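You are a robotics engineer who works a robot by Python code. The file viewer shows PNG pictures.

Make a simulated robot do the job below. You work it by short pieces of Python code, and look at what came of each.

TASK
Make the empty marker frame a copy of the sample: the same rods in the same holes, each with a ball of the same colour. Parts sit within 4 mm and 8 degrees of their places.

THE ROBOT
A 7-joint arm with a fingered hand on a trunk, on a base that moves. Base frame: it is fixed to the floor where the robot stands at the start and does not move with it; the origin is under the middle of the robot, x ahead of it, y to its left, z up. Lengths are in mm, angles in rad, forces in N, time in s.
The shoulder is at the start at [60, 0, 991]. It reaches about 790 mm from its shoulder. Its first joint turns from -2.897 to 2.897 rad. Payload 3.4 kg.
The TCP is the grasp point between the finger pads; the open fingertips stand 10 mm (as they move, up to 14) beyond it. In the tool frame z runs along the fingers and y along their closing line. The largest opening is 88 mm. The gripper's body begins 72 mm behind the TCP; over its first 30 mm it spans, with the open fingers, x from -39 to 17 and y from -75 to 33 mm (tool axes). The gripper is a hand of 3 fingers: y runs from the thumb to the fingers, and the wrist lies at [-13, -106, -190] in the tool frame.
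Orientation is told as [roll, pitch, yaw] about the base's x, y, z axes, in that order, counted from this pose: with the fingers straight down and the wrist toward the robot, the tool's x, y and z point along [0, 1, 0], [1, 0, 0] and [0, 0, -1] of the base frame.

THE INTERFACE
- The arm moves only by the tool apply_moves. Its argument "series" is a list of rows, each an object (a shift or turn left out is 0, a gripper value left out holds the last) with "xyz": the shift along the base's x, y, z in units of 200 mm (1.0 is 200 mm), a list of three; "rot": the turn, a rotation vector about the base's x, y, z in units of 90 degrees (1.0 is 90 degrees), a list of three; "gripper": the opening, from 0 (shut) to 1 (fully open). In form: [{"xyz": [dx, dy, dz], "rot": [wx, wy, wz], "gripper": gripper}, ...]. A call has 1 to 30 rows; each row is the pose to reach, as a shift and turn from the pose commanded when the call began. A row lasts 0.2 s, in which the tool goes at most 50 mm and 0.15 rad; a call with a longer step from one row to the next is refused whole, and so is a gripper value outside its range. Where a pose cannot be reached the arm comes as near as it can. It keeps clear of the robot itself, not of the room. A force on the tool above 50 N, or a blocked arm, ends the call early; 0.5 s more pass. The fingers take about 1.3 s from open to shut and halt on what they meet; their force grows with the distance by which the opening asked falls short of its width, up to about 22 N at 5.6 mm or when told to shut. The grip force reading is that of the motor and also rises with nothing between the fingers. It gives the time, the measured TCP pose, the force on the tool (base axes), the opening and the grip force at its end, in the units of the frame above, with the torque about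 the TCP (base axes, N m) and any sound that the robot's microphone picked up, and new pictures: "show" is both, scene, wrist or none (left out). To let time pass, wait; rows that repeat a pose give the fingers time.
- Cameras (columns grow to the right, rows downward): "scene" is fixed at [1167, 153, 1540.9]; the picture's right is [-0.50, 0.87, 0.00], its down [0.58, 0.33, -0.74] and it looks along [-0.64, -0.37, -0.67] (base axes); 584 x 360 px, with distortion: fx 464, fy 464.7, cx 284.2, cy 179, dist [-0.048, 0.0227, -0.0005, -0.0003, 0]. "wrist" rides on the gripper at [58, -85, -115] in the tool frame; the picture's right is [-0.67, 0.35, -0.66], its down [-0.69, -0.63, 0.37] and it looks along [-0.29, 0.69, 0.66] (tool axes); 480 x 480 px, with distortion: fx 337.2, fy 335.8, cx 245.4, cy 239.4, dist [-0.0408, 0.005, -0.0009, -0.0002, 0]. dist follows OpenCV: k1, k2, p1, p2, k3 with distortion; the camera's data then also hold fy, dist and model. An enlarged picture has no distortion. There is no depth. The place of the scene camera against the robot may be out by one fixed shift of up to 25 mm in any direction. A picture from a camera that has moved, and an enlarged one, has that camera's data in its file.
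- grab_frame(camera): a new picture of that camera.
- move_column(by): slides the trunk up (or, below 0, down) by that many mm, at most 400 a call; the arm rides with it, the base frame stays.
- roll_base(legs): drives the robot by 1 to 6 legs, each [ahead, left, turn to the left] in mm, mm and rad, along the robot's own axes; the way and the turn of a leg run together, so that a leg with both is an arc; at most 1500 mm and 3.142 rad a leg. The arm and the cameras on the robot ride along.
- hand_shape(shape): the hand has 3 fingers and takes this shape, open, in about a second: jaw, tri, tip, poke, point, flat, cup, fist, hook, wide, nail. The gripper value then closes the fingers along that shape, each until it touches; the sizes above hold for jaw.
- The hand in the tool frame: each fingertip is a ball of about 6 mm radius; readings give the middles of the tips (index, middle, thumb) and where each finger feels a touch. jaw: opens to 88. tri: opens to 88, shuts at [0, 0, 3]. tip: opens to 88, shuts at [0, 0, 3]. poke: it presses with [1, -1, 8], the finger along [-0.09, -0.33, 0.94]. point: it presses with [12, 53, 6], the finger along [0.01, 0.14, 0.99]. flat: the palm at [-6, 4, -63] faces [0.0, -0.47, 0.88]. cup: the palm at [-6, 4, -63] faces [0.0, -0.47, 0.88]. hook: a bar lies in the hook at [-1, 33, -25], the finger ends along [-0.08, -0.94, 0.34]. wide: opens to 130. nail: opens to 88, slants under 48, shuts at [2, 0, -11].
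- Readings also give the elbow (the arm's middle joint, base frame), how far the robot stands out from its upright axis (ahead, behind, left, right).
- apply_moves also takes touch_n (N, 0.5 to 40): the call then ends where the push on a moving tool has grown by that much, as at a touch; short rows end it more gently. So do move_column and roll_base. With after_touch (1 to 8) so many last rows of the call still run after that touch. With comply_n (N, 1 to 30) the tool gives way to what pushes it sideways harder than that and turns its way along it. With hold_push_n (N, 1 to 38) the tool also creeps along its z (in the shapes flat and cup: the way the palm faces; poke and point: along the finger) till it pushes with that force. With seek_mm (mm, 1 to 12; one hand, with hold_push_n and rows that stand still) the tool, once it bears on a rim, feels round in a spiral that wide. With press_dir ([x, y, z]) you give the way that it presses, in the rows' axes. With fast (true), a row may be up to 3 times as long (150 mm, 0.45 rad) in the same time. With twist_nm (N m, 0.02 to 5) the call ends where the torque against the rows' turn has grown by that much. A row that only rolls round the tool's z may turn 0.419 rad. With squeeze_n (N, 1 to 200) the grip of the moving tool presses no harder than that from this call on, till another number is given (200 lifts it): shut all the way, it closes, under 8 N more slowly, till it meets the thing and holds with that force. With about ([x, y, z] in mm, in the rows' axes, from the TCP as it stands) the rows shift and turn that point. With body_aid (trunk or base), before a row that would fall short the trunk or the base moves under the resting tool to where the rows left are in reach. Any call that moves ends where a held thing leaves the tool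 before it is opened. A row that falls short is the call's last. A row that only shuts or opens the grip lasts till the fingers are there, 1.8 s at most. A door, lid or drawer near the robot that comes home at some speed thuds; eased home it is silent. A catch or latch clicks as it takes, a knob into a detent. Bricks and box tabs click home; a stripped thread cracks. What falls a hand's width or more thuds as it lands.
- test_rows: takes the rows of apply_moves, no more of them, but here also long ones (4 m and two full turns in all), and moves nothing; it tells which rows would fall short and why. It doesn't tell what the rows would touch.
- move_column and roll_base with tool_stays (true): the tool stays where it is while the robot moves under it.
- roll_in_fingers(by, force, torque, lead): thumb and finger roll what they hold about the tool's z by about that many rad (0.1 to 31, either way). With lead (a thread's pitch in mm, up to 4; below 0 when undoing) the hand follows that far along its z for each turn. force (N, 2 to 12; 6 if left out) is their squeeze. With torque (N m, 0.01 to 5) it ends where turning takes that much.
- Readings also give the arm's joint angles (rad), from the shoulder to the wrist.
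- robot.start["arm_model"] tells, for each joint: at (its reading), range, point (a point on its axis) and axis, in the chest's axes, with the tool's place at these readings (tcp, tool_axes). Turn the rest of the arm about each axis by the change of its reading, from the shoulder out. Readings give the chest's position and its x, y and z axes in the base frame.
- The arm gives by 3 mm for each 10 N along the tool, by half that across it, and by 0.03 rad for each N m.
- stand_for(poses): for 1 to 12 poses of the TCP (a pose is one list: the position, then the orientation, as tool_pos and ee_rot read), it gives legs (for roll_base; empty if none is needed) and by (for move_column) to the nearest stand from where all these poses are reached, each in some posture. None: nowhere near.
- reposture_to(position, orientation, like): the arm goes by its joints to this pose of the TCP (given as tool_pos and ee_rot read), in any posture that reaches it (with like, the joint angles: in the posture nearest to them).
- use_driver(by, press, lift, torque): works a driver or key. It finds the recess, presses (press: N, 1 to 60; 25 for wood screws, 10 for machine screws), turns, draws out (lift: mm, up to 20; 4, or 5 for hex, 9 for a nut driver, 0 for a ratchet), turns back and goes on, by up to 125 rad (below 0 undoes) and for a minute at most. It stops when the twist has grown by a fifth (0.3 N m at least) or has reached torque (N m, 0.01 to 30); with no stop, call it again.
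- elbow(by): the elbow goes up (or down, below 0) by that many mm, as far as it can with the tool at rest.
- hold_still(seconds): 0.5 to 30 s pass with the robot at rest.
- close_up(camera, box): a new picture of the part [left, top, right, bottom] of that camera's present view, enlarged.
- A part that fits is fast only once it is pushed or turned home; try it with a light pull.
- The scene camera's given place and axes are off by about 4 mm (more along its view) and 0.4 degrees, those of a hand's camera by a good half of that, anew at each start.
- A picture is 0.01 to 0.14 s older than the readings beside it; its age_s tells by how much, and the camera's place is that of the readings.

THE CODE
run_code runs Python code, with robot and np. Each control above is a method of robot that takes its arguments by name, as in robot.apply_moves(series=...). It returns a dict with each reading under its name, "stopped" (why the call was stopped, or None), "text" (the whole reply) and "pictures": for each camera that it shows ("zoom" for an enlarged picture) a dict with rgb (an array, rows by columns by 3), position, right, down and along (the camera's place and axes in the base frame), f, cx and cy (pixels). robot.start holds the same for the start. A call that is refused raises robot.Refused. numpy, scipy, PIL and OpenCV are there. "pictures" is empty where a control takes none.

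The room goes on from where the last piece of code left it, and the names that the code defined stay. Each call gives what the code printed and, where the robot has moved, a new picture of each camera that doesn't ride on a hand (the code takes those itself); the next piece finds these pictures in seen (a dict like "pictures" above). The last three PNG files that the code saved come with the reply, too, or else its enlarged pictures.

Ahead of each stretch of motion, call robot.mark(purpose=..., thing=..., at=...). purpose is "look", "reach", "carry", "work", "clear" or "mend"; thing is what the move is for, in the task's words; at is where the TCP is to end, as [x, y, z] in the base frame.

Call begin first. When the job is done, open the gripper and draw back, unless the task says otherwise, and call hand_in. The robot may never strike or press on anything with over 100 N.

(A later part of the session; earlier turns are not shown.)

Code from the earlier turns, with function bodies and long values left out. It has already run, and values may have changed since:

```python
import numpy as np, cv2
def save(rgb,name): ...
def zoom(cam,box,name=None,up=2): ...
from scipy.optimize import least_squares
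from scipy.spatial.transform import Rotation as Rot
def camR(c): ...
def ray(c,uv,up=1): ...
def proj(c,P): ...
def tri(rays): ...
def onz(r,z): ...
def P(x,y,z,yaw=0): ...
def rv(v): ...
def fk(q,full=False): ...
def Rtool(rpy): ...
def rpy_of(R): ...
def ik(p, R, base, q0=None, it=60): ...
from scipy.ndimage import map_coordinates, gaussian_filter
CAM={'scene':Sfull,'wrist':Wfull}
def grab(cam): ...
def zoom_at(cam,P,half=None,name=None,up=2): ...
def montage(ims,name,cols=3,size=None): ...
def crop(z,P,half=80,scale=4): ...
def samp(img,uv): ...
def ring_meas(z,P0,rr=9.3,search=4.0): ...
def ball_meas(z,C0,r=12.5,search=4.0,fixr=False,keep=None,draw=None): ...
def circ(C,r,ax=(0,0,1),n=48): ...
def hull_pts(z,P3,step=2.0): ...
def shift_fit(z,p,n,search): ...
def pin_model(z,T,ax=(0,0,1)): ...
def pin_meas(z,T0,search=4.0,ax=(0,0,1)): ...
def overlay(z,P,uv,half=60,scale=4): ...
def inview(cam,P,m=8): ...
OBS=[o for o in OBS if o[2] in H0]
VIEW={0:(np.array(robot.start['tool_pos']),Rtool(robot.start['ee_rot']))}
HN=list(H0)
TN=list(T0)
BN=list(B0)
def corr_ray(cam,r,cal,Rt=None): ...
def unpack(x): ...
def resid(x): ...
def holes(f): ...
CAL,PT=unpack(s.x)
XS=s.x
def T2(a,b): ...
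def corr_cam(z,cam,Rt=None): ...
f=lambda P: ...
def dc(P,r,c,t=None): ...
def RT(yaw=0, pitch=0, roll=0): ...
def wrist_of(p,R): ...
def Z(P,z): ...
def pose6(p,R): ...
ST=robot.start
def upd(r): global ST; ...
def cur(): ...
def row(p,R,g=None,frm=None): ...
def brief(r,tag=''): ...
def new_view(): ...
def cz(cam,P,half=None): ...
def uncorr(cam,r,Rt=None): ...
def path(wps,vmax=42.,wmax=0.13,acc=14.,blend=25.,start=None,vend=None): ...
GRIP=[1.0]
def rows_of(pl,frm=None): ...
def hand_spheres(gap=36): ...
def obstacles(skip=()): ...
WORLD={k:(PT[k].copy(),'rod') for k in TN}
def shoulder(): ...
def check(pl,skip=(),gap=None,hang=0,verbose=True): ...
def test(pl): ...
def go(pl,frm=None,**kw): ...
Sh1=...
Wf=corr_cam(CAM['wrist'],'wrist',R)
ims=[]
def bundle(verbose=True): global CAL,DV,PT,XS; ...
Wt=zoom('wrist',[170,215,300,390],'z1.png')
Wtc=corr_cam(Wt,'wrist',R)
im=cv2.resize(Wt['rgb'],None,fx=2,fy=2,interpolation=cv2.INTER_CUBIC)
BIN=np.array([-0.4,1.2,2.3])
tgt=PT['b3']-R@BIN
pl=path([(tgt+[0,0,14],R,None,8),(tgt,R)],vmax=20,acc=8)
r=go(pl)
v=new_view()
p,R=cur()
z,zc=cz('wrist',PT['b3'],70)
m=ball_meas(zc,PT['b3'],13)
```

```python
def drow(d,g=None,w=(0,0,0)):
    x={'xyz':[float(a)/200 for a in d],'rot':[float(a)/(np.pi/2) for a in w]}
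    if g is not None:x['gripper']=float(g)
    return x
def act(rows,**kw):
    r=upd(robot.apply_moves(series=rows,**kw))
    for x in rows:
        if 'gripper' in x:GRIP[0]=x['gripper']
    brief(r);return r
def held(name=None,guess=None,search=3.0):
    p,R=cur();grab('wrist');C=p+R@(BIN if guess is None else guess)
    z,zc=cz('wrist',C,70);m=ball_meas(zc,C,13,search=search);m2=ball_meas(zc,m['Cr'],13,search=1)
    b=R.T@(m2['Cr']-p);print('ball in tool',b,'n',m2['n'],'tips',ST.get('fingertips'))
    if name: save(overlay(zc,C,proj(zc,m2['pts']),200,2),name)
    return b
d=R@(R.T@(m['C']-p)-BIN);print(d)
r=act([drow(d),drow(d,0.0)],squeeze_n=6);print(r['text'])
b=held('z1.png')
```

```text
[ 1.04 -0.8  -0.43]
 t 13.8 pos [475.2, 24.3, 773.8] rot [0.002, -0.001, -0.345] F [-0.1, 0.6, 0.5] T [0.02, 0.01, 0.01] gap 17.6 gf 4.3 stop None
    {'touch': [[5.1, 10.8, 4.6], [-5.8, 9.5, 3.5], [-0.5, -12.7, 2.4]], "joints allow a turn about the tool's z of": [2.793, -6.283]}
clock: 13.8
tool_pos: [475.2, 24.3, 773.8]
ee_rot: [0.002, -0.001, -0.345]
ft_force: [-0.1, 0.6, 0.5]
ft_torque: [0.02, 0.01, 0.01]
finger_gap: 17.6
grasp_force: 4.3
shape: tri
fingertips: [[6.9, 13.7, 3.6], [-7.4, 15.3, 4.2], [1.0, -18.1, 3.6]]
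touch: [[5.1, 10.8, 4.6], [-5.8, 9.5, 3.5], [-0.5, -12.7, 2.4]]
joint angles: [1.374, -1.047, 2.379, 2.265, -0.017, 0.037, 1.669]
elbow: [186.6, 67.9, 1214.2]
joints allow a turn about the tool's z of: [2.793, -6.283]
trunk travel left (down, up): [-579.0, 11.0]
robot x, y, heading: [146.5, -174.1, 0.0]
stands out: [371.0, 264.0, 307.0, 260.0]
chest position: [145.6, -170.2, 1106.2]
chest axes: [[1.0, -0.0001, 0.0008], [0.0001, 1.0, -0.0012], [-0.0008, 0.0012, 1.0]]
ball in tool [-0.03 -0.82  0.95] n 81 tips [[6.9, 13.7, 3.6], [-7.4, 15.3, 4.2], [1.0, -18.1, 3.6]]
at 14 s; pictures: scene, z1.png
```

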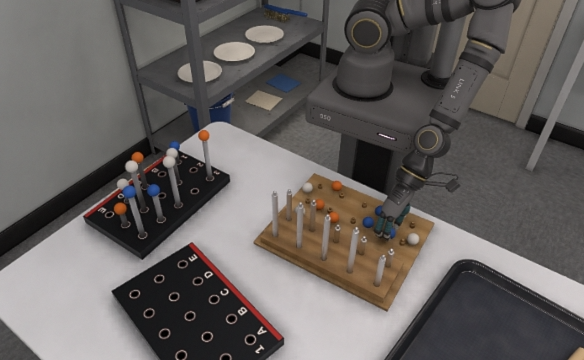

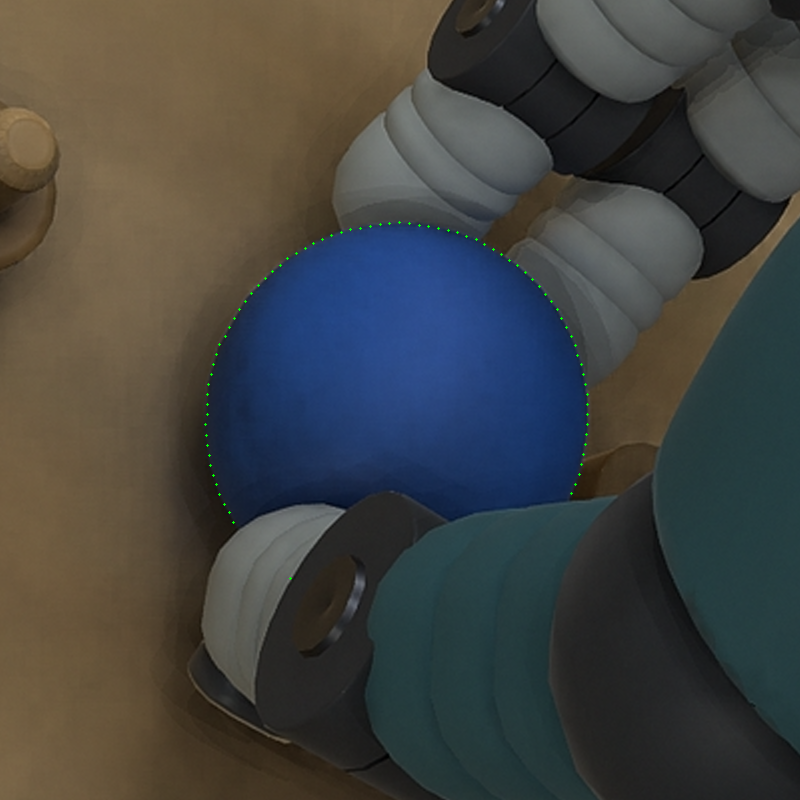

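```python
def hand_spheres(gap=36):
    S=[];h=gap/2+6.5
    def cap(a,b,ra,rb,n=6):
        for t in np.linspace(0,1,n): S.append(np.r_[np.array(a)*(1-t)+np.array(b)*t,ra*(1-t)+rb*t])
    py=38+(h-26.3)*0.45
    for x0,x1 in ((7.3,11),(-7.3,-11)):
        dip=[x0*1.3,h+8.3-(h-26.3)*0.15,-8];pip=[x1,py,-30];cap([x0,h,3.3],dip,6.3,7.5,3);cap(dip,pip,7.5,9,4);cap(pip,[x1,25,-68],8.5,9)
    cap([0,-h,3.3],[0,-h-4.5,-12],7,9,3);cap([0,-h-4.5,-12],[0,-33-(h-26)*0.3,-43],9,13);cap([0,-33-(h-26)*0.3,-43],[0,-25,-75],14,17)
    for x in (-22,0):
        cap([x,10,-88],[x,-58,-92],17,17)
    cap([-13,-25,-105],[-13,-64,-134],28,42);cap([-13,-64,-134],[-13,-106,-190],42,48);S.append([62,-95,-125,24])
    return np.array(S)
def refresh_world():
    for k in list(WORLD):
        if k in PT and WORLD[k][1]!='rodball': WORLD[k]=(PT[k].copy(),WORLD[k][1])
refresh_world();WORLD.pop('b3')
p,R=cur();Rp=RT(-5)
hov=PT['S3']+[0,0,25]-Rp@b
pl=path([(p+[0,0,75],R,0,45),(hov+[0,0,18],Rp,0,25),(hov,Rp,0)],vmax=35,acc=10)
check(pl,gap=19,hang=0.1);check([(hov-[0,0,22],Rp,0)],gap=19,skip=('S3',))
if test(pl):
    robot.mark(purpose='carry',thing='blue ball onto a short rod',at=[float(x) for x in (hov-[0,0,22]).round()])
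    r=go(pl,squeeze_n=200);print(hov,r['joint angles'])
    b=held('z1.png',b);v=new_view();save(cv2.resize(CAM['wrist']['rgb'],None,fx=2,fy=2),'w.png');Sh2=zoom_at('scene',cur()[0],None,'z2.png')
```

```text
rows 9 clear (np.float64(7.5), 'row', 8, 'S3', array([0., 0., 3.])) wrist dist 290 341
rows 1 clear (np.float64(7.9), 'row', 0, 'M3', array([ 11.,  33., -30.])) wrist dist 345 345
every row is in reach
 t 16.2 pos [565.2, 53.8, 855.5] rot [-0.005, 0.003, -0.09] F [-0.3, -0.1, 0.6] T [0.03, 0.02, 0.04] gap 15.6 gf 22.2 stop None
    {'touch': [[5.7, 11.2, 3.8], [-5.6, 11.2, 3.4], [-0.1, -13.5, 3.4]], "joints allow a turn about the tool's z of": [2.793, -6.283]}
[566.1   52.92 854.53] [1.681, -0.761, 2.342, 2.119, -0.253, 0.066, 1.258]
ball in tool [-1.52  2.21  3.98] n 78 tips [[7.5, 13.2, 4.5], [-7.1, 14.5, 2.9], [0.4, -15.5, 2.4]]
at 16 s; pictures: scene, z1.png, w.png, z2.png
```

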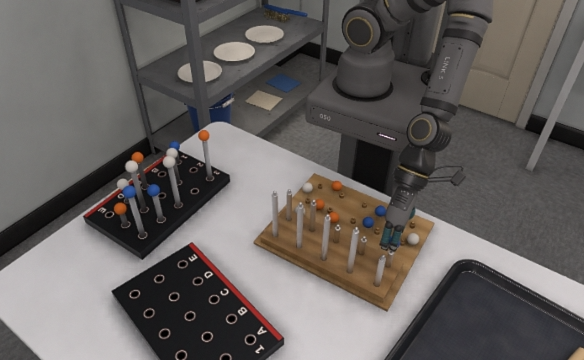

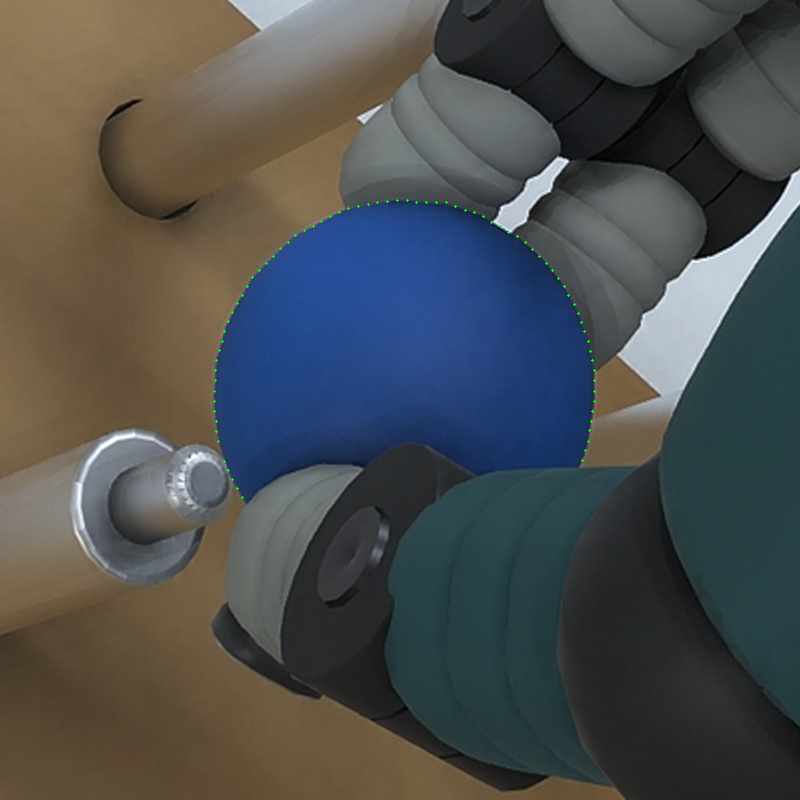

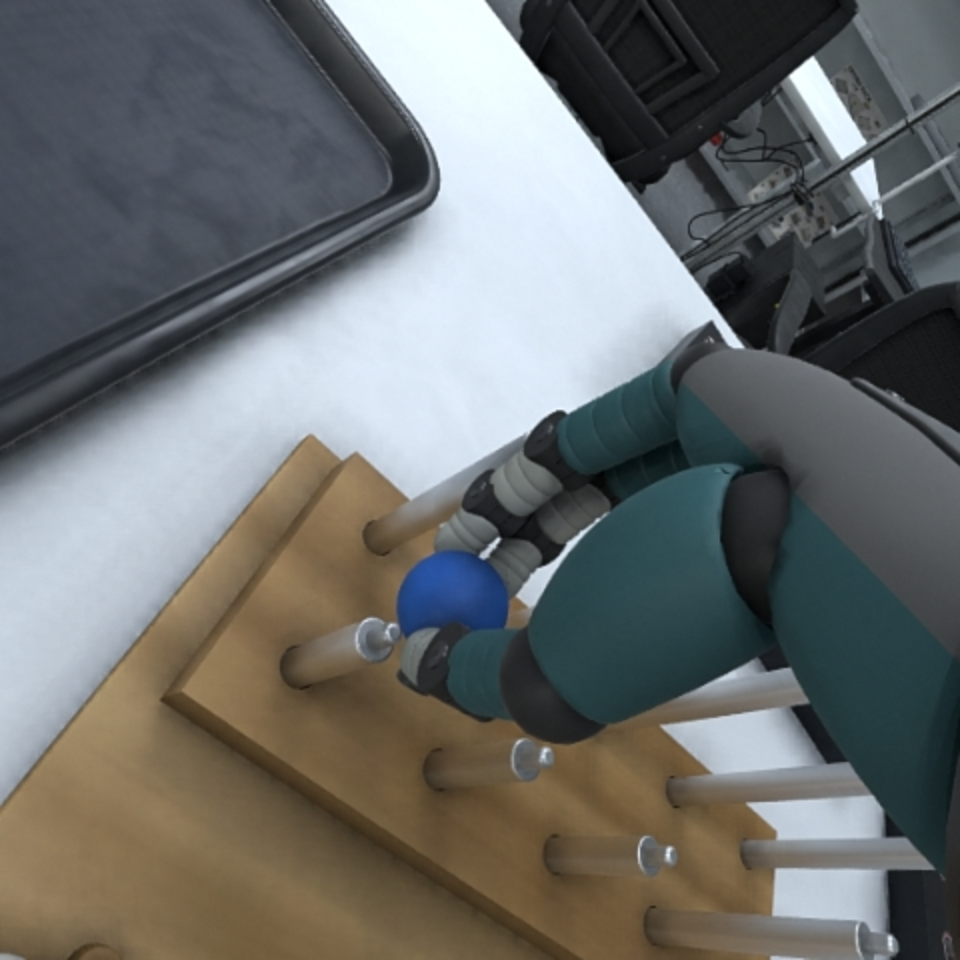

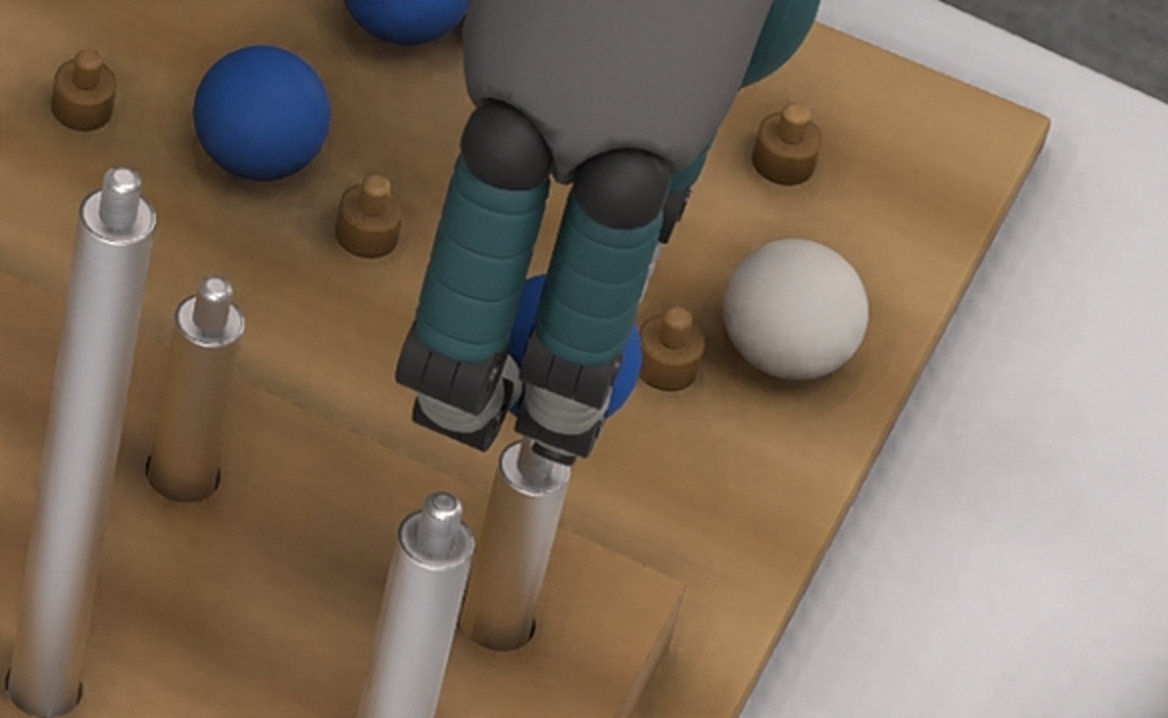

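```python
def colmask(I,col):
    I=I.astype(float);r_,g_,b_=I[...,0],I[...,1],I[...,2];s=I.sum(-1)+1e-6
    if col=='b': return (b_>1.45*g_)&(b_>1.8*r_)
    if col=='o': return (r_>1.75*g_)&(r_>2.8*b_)
    return (I.max(-1)-I.min(-1)<0.22*I.max(-1))&(I.max(-1)>120)
def ball_partial(z,C0,col,search=3.0,r=12.95):
    """centre ray of a partly hidden ball; uses only edges with the ball's colour inside"""
    img=gaussian_filter(z['rgb'].astype(float),(0.7,0.7,0));o=np.array(z['position'],float);C=np.array(C0,float)
    N=180;th=np.linspace(0,2*np.pi,N,endpoint=False);d=C-o;D=np.linalg.norm(d);d/=D;a=np.array(z['right'])-d*(d@np.array(z['right']));a/=np.linalg.norm(a);bb=np.cross(d,a)
    E=np.outer(np.cos(th),a)+np.outer(np.sin(th),bb);ra=r/np.sqrt(1-(r/D)**2);best=None
    for dx in np.arange(-search,search+.01,0.25):
        for dy in np.arange(-search,search+.01,0.25):
            Q=C+a*dx+bb*dy;Ii=samp(img,proj(z,Q+(ra-.5)*E));Io=samp(img,proj(z,Q+(ra+.5)*E));mi=colmask(Ii,col);mo=colmask(Io,col)
            s=(mi*np.minimum(np.linalg.norm(Ii-Io,axis=1),50)/50).sum()-(2*(mi&mo).sum() if col!='w' else 0)
            if best is None or s>best[0]:best=(s,Q)
    C=best[1];rs=np.linspace(ra-.8,ra+.8,33)
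    for _ in range(2):
        I=samp(img,proj(z,(C+rs[None,:,None]*E[:,None,:]).reshape(-1,3)).reshape(N,33,2))
        G=gaussian_filter(np.linalg.norm(I[:,4:]-I[:,:-4],axis=2),(0,1.2));k=G.argmax(1);rc=rs[2:-2][k]
        ok=colmask(I[:,0],col)&(k>0)&(k<28)&(G.max(1)>4)
        if ok.sum()<8:return None
        s=least_squares(lambda x:(np.cos(th[ok])*x[0]+np.sin(th[ok])*x[1]+ra-rc[ok]),[0,0],loss='cauchy',f_scale=0.08)
        pts=(C+rc[:,None]*E)[ok];C=C+a*s.x[0]+bb*s.x[1]
    inl=np.abs(s.fun)<0.2;Ei=E[ok][inl]
    return dict(C=C,ray=(o,(C-o)/np.linalg.norm(C-o)),n=int(inl.sum()),pts=pts[inl],info=Ei.T@Ei)
def fuse(ms,prior=None,sp=None):
    A=np.zeros((3,3));B=np.zeros(3)
    for m_ in ms:
        if m_ is None: continue
        Wm=m_['info']/max(1,np.trace(m_['info'])/40)/20/0.15**2;A+=Wm;B+=Wm@m_['C']
    if prior is not None: A+=np.eye(3)/sp**2;B+=prior/sp**2
    return np.linalg.solve(A,B)
def view_cam(z,dv):
    p,R=cur();z=corr_cam(z,'wrist',R);Rd=rv(dv[3:]);z['position']=p+dv[:3]+Rd@(z['position']-p)
    for k in ('right','down','along'): z[k]=Rd@z[k]
    return z
p,R=cur();ims=[]
for k in ['S3','S2','S1','M2']:
    z,zc=cz('wrist',PT[k]);m=pin_meas(zc,PT[k]);print(k,m['P']-PT[k],m['score']);OBS.append(('wrist',v,k,uncorr('wrist',m['ray'],R)));ims.append(overlay(zc,PT[k],m['uv'],110,1.7))
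bundle()
C=p+R@np.array([-0.4,0.5,2]);z=zoom_at('wrist',C,70);zw=view_cam(z,DV[v]);mw=ball_partial(zw,C,'b')
z,zs=cz('scene',C);ms=ball_partial(zs,C,'b');ims+=[overlay(zw,C,proj(zw,mw['pts']),170,1.1),overlay(zs,C,proj(zs,ms['pts']),62,3)]
Cb=fuse([mw,ms]);print(mw['n'],ms['n'],tri([mw['ray'],ms['ray']]),Cb,'in tool',R.T@(Cb-p-DV[v][:3]),'pin',PT['S3'],'diff',PT['S3']-Cb)
montage(ims,'z1.png',3)
```

```text
S3 [ 0.16 -0.85  0.49] 5.300493186475711
S2 [ 0.12 -0.8   0.77] 4.6821678811622665
S1 [ 0.01 -0.69  0.92] 4.467199118610007
M2 [-0.21 -0.5   1.07] 8.054708186065163
scene [10.61  2.79  7.63] [ 0.01  0.01 -0.14] wrist [ 0.21 -0.17  0.05] [-0.16 -0.09  0.08] [ 859.22 -227.87  777.17   -0.33  828.84  771.53] b2 dz 0.86
0 [-0.23 -0.14  0.67] [-0.03 -0.01 -0.05]
1 [ 0.07 -0.14 -0.21] [ 0.   -0.03  0.01]
2 [ 0.04 -0.07  0.2 ] [0.   0.02 0.01]
4 [ 0.09  0.44 -0.67] [0.02 0.   0.01]
wrist 0 E3 [-0.01 -0.15  0.03]
scene 0 L1 [ 0.09  0.14 -0.16]
wrist 0 S1 [0.18 0.05 0.22]
wrist 0 S2 [0.15 0.09 0.23]
wrist 0 L1 [-0.12 -0.13 -0.22]
wrist 0 L3 [-0.11 -0.04 -0.21]
86 42 (array([566.75,  52.91, 851.62]), [array([-0.01, -0.02,  0.01]), array([ 0.01,  0.02, -0.01])]) [566.75  52.9  851.61] in tool [-1.19  1.59  3.22] pin [565.43  52.93 828.84] diff [ -1.32   0.03 -22.77]
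at 16 s; pictures: z1.png
```

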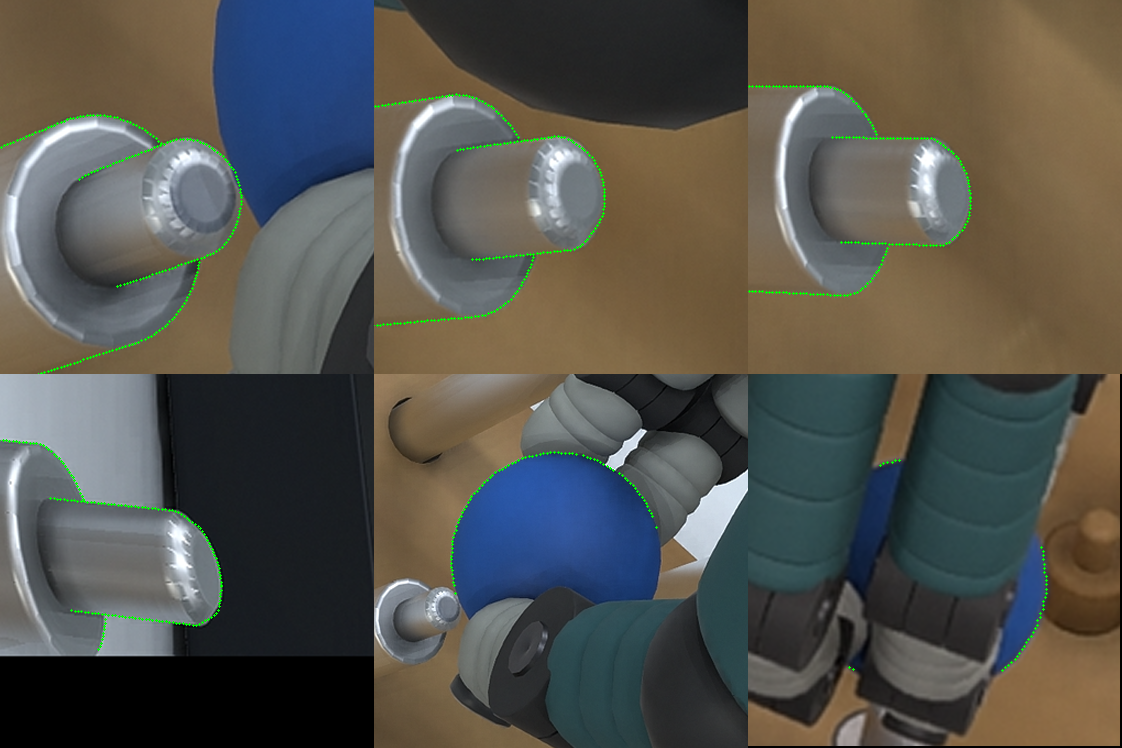

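```python
dxy=(PT['S3']-Cb)[:2]
robot.mark(purpose='work',thing='press the blue ball onto the short rod',at=[565,53,835])
r=act([drow([*dxy,-z]) for z in (4,8,11,14,17,19.5,21.5)],touch_n=3)
print(r['text'])
def ball_now(col,guess,dv=None,name=None):
    p,R=cur();grab('wrist');C=p+R@guess
    zw=view_cam(zoom_at('wrist',C,70),np.zeros(6) if dv is None else dv);mw=ball_partial(zw,C,col)
    z,zs=cz('scene',C);ms=ball_partial(zs,C,col)
    if name: montage([overlay(zw,C,proj(zw,mw['pts']),230,1.5),overlay(zs,C,proj(zs,ms['pts']) if ms else [],115,3)],name,2)
    Cb=fuse([mw,ms],C,3.0);print('ball',Cb,'in tool',R.T@(Cb-p),'n',mw['n'],ms and ms['n'],'miss',np.linalg.norm(tri([mw['ray'],ms['ray']])[1][0]).round(2) if ms else None)
    return Cb
b=np.array([-1.2,1.6,3.2]);Cb=ball_now('b',b,name='z1.png')
```

```text
t 18.0 pos [564.2, 53.3, 836.1] rot [-0.007, 0.003, -0.089] F [0.0, 0.5, -0.7] T [0.01, 0.0, -0.01] gap 15.6 gf 21.8 stop None
    {'touch': [[6.2, 11.5, 4.0], [-6.8, 11.1, 3.6], [-0.4, -12.8, 2.2]], "joints allow a turn about the tool's z of": [2.793, -6.283]}
clock: 18.0
tool_pos: [564.2, 53.3, 836.1]
ee_rot: [-0.007, 0.003, -0.089]
ft_force: [0.0, 0.5, -0.7]
ft_torque: [0.01, 0.0, -0.01]
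finger_gap: 15.6
grasp_force: 21.8
shape: tri
fingertips: [[7.5, 13.2, 4.5], [-7.1, 14.5, 2.9], [0.4, -15.5, 2.4]]
touch: [[6.2, 11.5, 4.0], [-6.8, 11.1, 3.6], [-0.4, -12.8, 2.2]]
joint angles: [1.691, -0.833, 2.365, 2.107, -0.227, 0.023, 1.278]
elbow: [255.5, 33.5, 1265.3]
joints allow a turn about the tool's z of: [2.793, -6.283]
trunk travel left (down, up): [-579.0, 11.0]
robot x, y, heading: [146.5, -174.1, 0.0]
stands out: [463.0, 264.0, 312.0, 260.0]
chest position: [146.0, -170.3, 1106.2]
chest axes: [[1.0, -0.0001, 0.0005], [0.0001, 1.0, -0.0012], [-0.0005, 0.0012, 1.0]]
ball [566.14  52.61 832.06] in tool [-0.48  2.    4.04] n 118 40 miss 0.3
at 18 s; pictures: scene, z1.png
```

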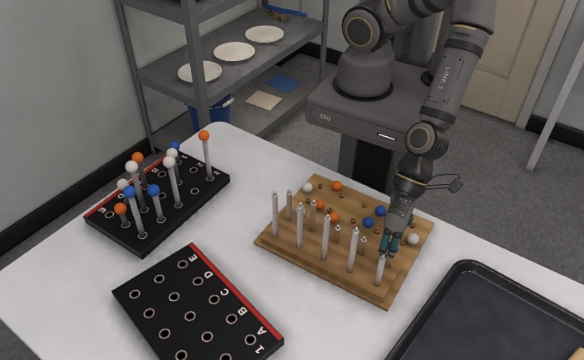

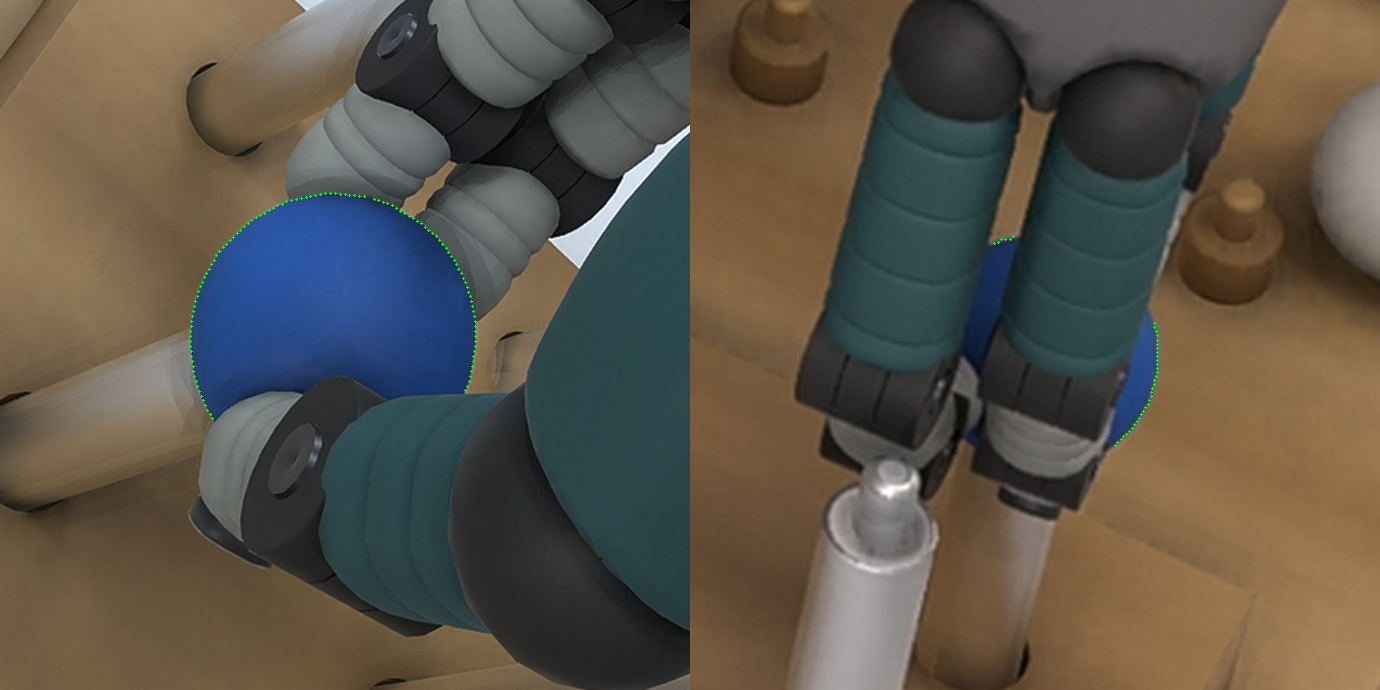

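```python
r=act([drow([0,0,-z]) for z in (1,2,3,4,5,6,7)],touch_n=12)
print(r['text'])
Cb=ball_now('b',b,name='z1.png')
```

```text
t 20.0 pos [564.4, 53.8, 835.3] rot [-0.006, 0.002, -0.088] F [-0.3, 0.9, 4.1] T [-0.01, -0.01, 0.02] gap 15.7 gf 21.9 stop stopped in row 7: the force on the tool changed by as much as was asked; the commanded pose now lies on the row's line, as far along as the tool got
    {'touch': [[6.1, 11.1, 3.5], [-6.1, 10.9, 2.7], [0.1, -13.0, 3.4]], "joints allow a turn about the tool's z of": [2.793, -6.283], 'stopped in row 7': "the force on the tool changed by as much as was asked; the commanded pose now lies on the row's line, as far along as the tool got"}
clock: 20.0
tool_pos: [564.4, 53.8, 835.3]
ee_rot: [-0.006, 0.002, -0.088]
ft_force: [-0.3, 0.9, 4.1]
ft_torque: [-0.01, -0.01, 0.02]
finger_gap: 15.7
grasp_force: 21.9
shape: tri
fingertips: [[7.5, 13.2, 4.5], [-7.1, 14.5, 2.9], [0.4, -15.5, 2.4]]
touch: [[6.1, 11.1, 3.5], [-6.1, 10.9, 2.7], [0.1, -13.0, 3.4]]
joint angles: [1.691, -0.836, 2.365, 2.105, -0.222, 0.019, 1.276]
elbow: [254.4, 34.5, 1262.0]
joints allow a turn about the tool's z of: [2.793, -6.283]
trunk travel left (down, up): [-579.0, 11.0]
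robot x, y, heading: [146.5, -174.1, 0.0]
stands out: [463.0, 264.0, 312.0, 260.0]
chest position: [145.7, -170.4, 1106.0]
chest axes: [[1.0, -0.0001, 0.0007], [0.0001, 1.0, -0.0011], [-0.0007, 0.0011, 1.0]]
stopped in row 7: the force on the tool changed by as much as was asked; the commanded pose now lies on the row's line, as far along as the tool got
ball [565.79  52.91 831.29] in tool [-0.74  1.47  4.01] n 118 41 miss 0.17
at 20 s; pictures: scene, z1.png
```

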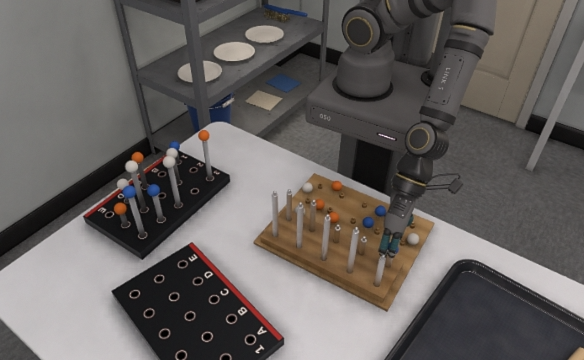

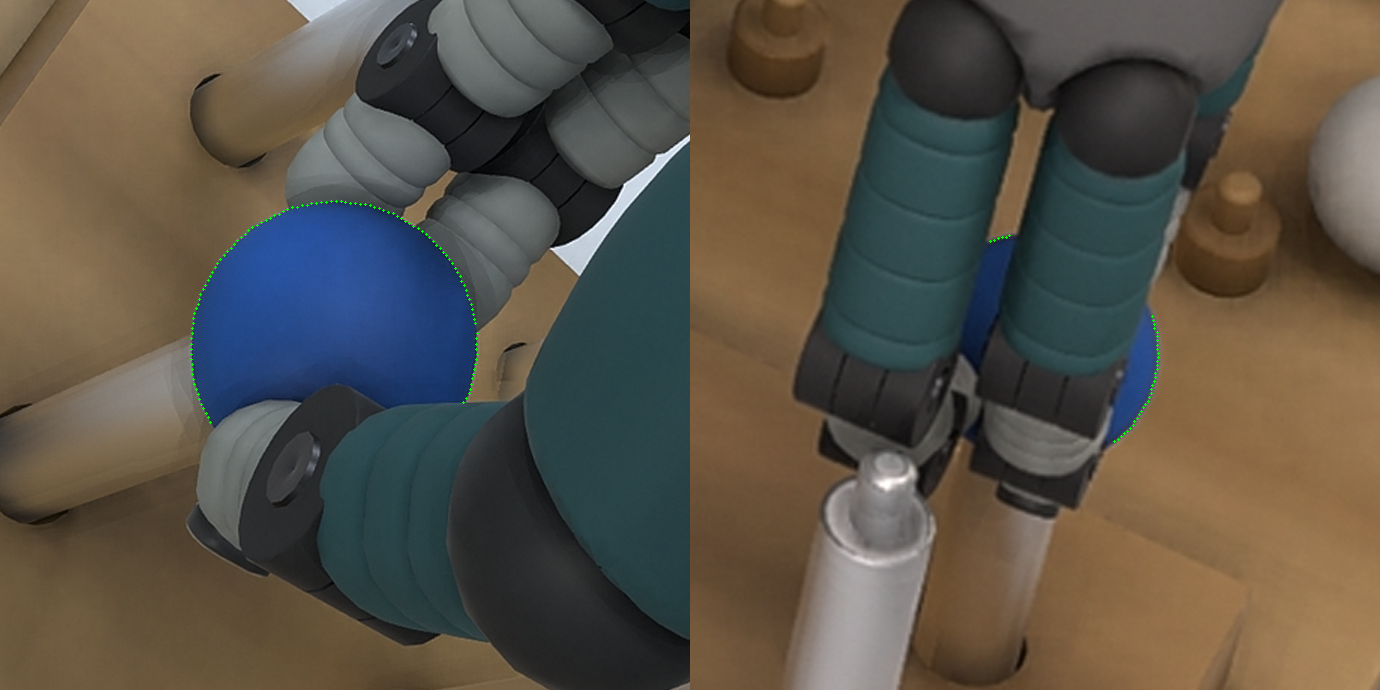

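```python
robot.mark(purpose='work',thing='light pull on the blue ball',at=[565,53,849])
r=act([drow([0,0,z]) for z in (4,10,15)])
Cb=ball_now('b',b,name='z1.png')
```

```text
t 21.1 pos [563.3, 52.7, 848.4] rot [-0.005, 0.003, -0.09] F [0.2, -0.3, 0.1] T [-0.01, 0.01, 0.0] gap 15.6 gf 22.3 stop None
    {'touch': [[5.8, 11.1, 3.3], [-5.7, 10.2, 2.2], [-0.4, -12.9, 3.6]], "joints allow a turn about the tool's z of": [2.793, -6.283]}
ball [565.74  52.76 846.47] in tool [0.29 2.43 1.93] n 117 44 miss 0.37
at 21 s; pictures: scene, z1.png
```

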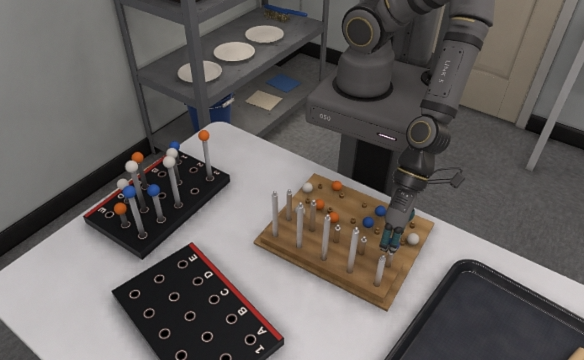

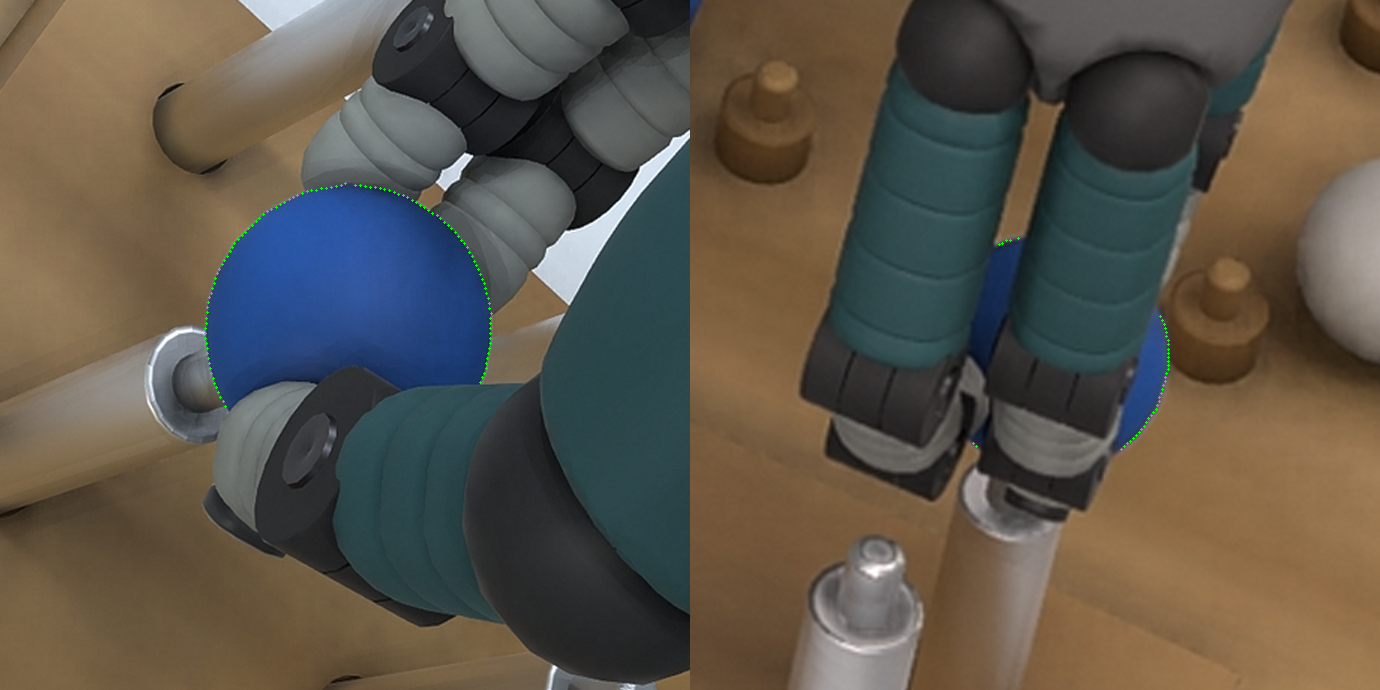

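```python
robot.mark(purpose='work',thing='press the blue ball home again',at=[565,53,835])
r=act([drow([-0.3,0.1,-z]) for z in (5,10,14,17,19,21,23,25,27)],touch_n=24)
print(r['text'].split('\n')[-1])
Cb=ball_now('b',b)
robot.mark(purpose='work',thing='light pull on the blue ball',at=[565,53,841])
r=act([drow([0,0,z]) for z in (3,7)])
Cb=ball_now('b',b,name='z1.png')
```

```text
t 23.5 pos [564.9, 53.9, 833.6] rot [0.004, -0.004, -0.091] F [-0.2, -0.8, 5.6] T [0.03, 0.02, -0.02] gap 15.7 gf 21.6 stop stopped in row 9: the force on the tool changed by as much as was asked; the commanded pose now lies on the row's line, as far along as the tool got
    {'touch': [[5.4, 11.3, 4.4], [-6.2, 11.1, 3.0], [0.5, -12.9, 2.2]], "joints allow a turn about the tool's z of": [2.793, -6.283], 'stopped in row 9': "the force on the tool changed by as much as was asked; the commanded pose now lies on the row's line, as far along as the tool got"}
stopped in row 9: the force on the tool changed by as much as was asked; the commanded pose now lies on the row's line, as far along as the tool got
ball [565.66  52.47 831.3 ] in tool [-1.37  0.88  2.3 ] n 116 45 miss 0.23
 t 24.5 pos [564.0, 51.2, 839.3] rot [-0.004, 0.003, -0.091] F [-0.2, 0.0, 0.1] T [0.0, 0.01, 0.01] gap 15.9 gf 21.8 stop None
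    {'touch': [[5.8, 10.7, 4.4], [-7.3, 10.6, 3.2], [-0.1, -12.2, 3.0]], "joints allow a turn about the tool's z of": [2.793, -6.283]}
ball [564.92  51.98 835.96] in tool [0.88 0.86 3.33] n 104 45 miss 0.2
at 24 s; pictures: scene, z1.png
```

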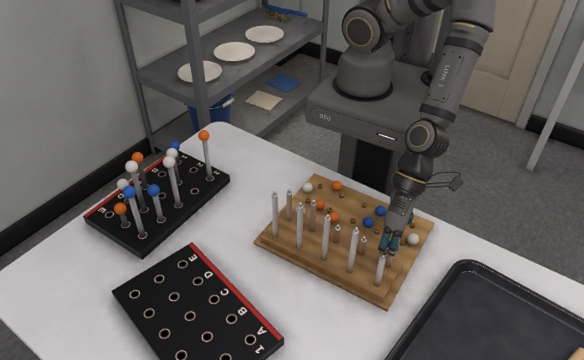

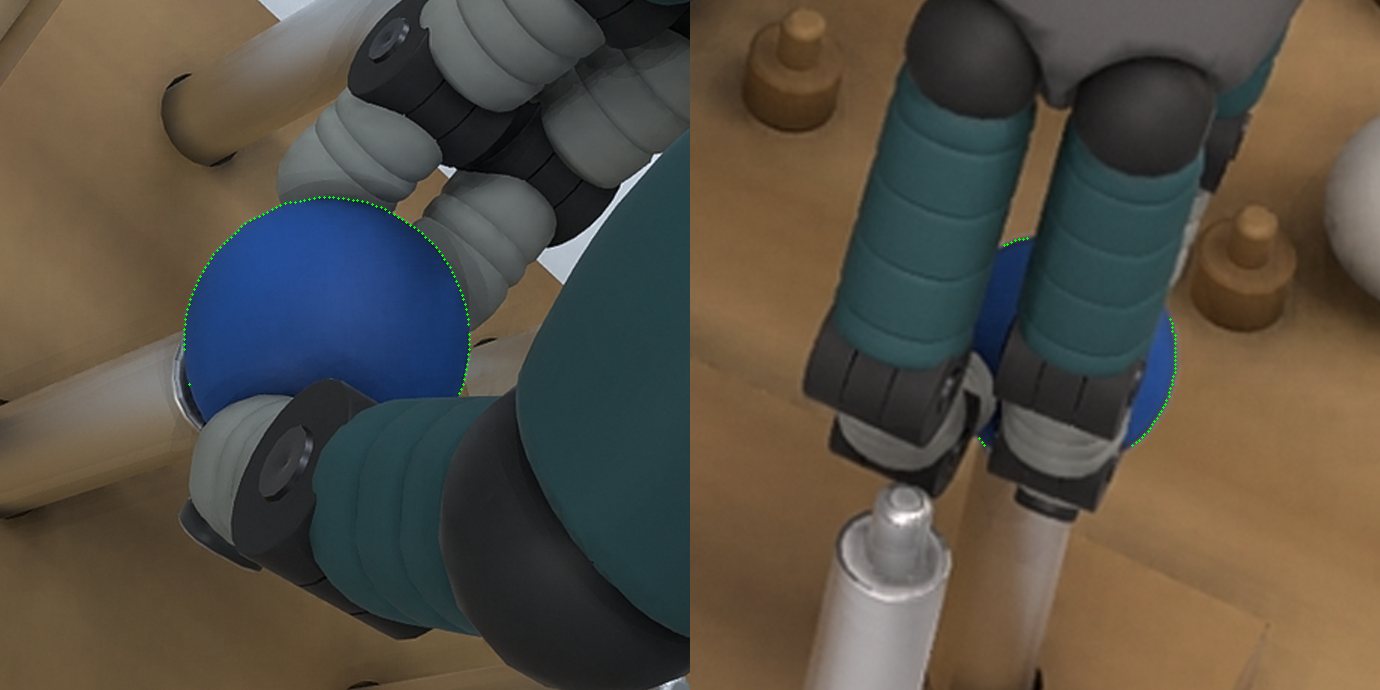

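```python
p,R=cur();grab('wrist')
Wt2=zoom('wrist',[170,190,380,400],'z1.png');Wc=corr_cam(Wt2,'wrist',R)
im=cv2.resize(Wt2['rgb'],None,fx=2,fy=2,interpolation=cv2.INTER_CUBIC)
for s_ in hand_spheres(18)[:44]:
    C=p+R@s_[:3]
    if s_[0]<-1: continue
    for a,c in proj(Wc,circ(C,s_[3],C-Wc['position'],60)): cv2.circle(im,(int(2*a+.5),int(2*c+.5)),1,(0,255,0),-1)
save(im,'z2.png')
```

```text
at 24 s; pictures: z1.png, z2.png
```

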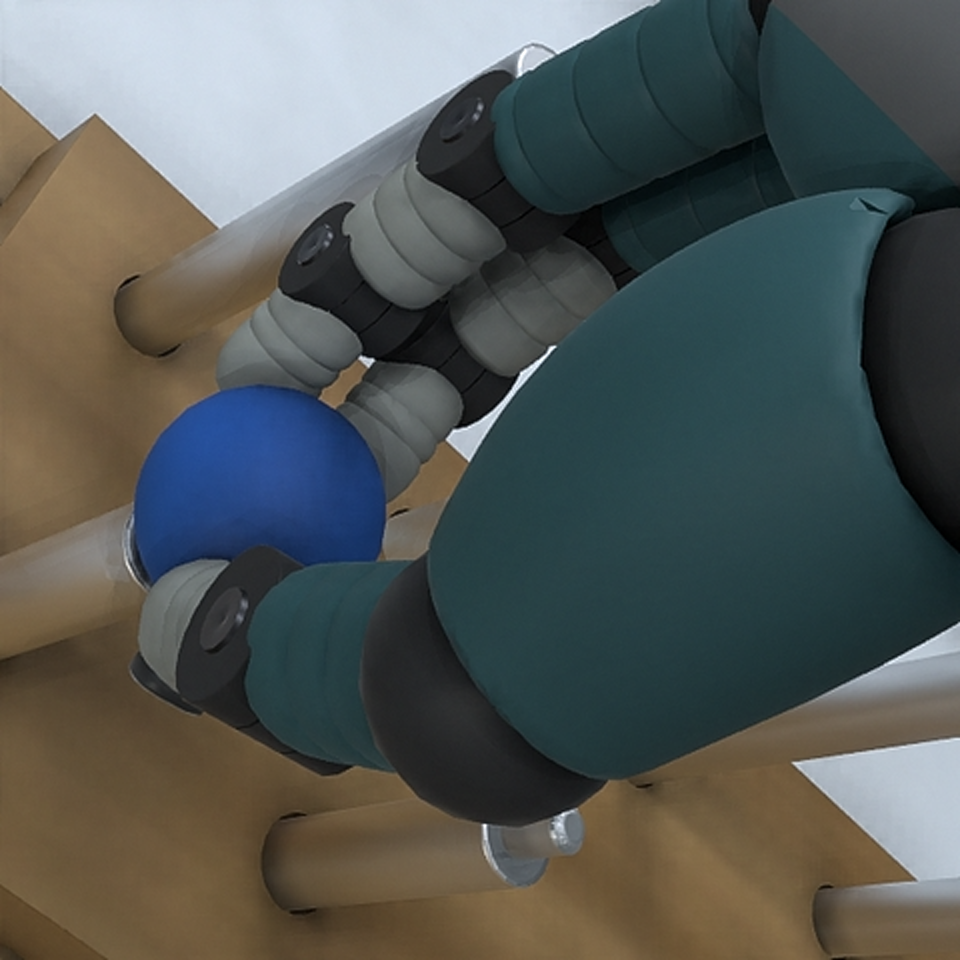

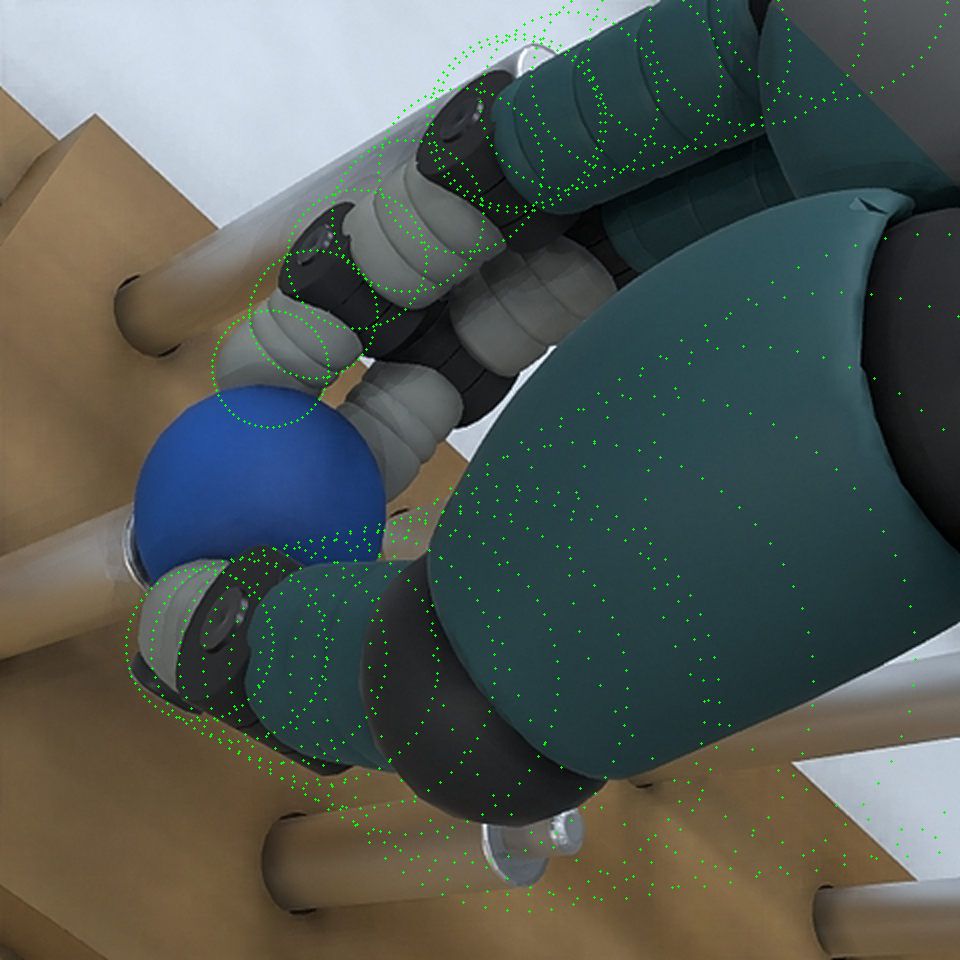

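```python
p,R=cur()
d0=np.array([565.4,52.9,0])-Z(Cb,0)
d1=d0+R@np.array([0,-1.2,0])
robot.mark(purpose='reach',thing='short rod with its blue ball',at=[563,53,799])
r=act([drow(d0+[0,0,-5]),drow(d0+[0,0,-5],0.42),drow(d1+[0,0,-13]),drow(d1+[0,0,-26]),drow(d1+[0,0,-36]),drow(d1+[0,0,-40])],touch_n=6)
print(r['fingertips'])
p,R=cur();grab('wrist');save(cv2.resize(CAM['wrist']['rgb'],None,fx=2,fy=2),'w.png');Sh2=zoom_at('scene',p+[0,0,15],None,'z2.png')
```

```text
t 27.9 pos [564.3, 53.6, 797.6] rot [-0.004, 0.003, -0.091] F [-0.1, -0.1, 0.4] T [-0.03, -0.03, 0.02] gap 37.4 gf 0.1 stop None
    {"joints allow a turn about the tool's z of": [2.618, -6.283]}
[[8.5, 24.5, 3.0], [-7.2, 25.3, 2.4], [-0.2, -26.6, 2.0]]
at 28 s; pictures: scene, w.png, z2.png
```

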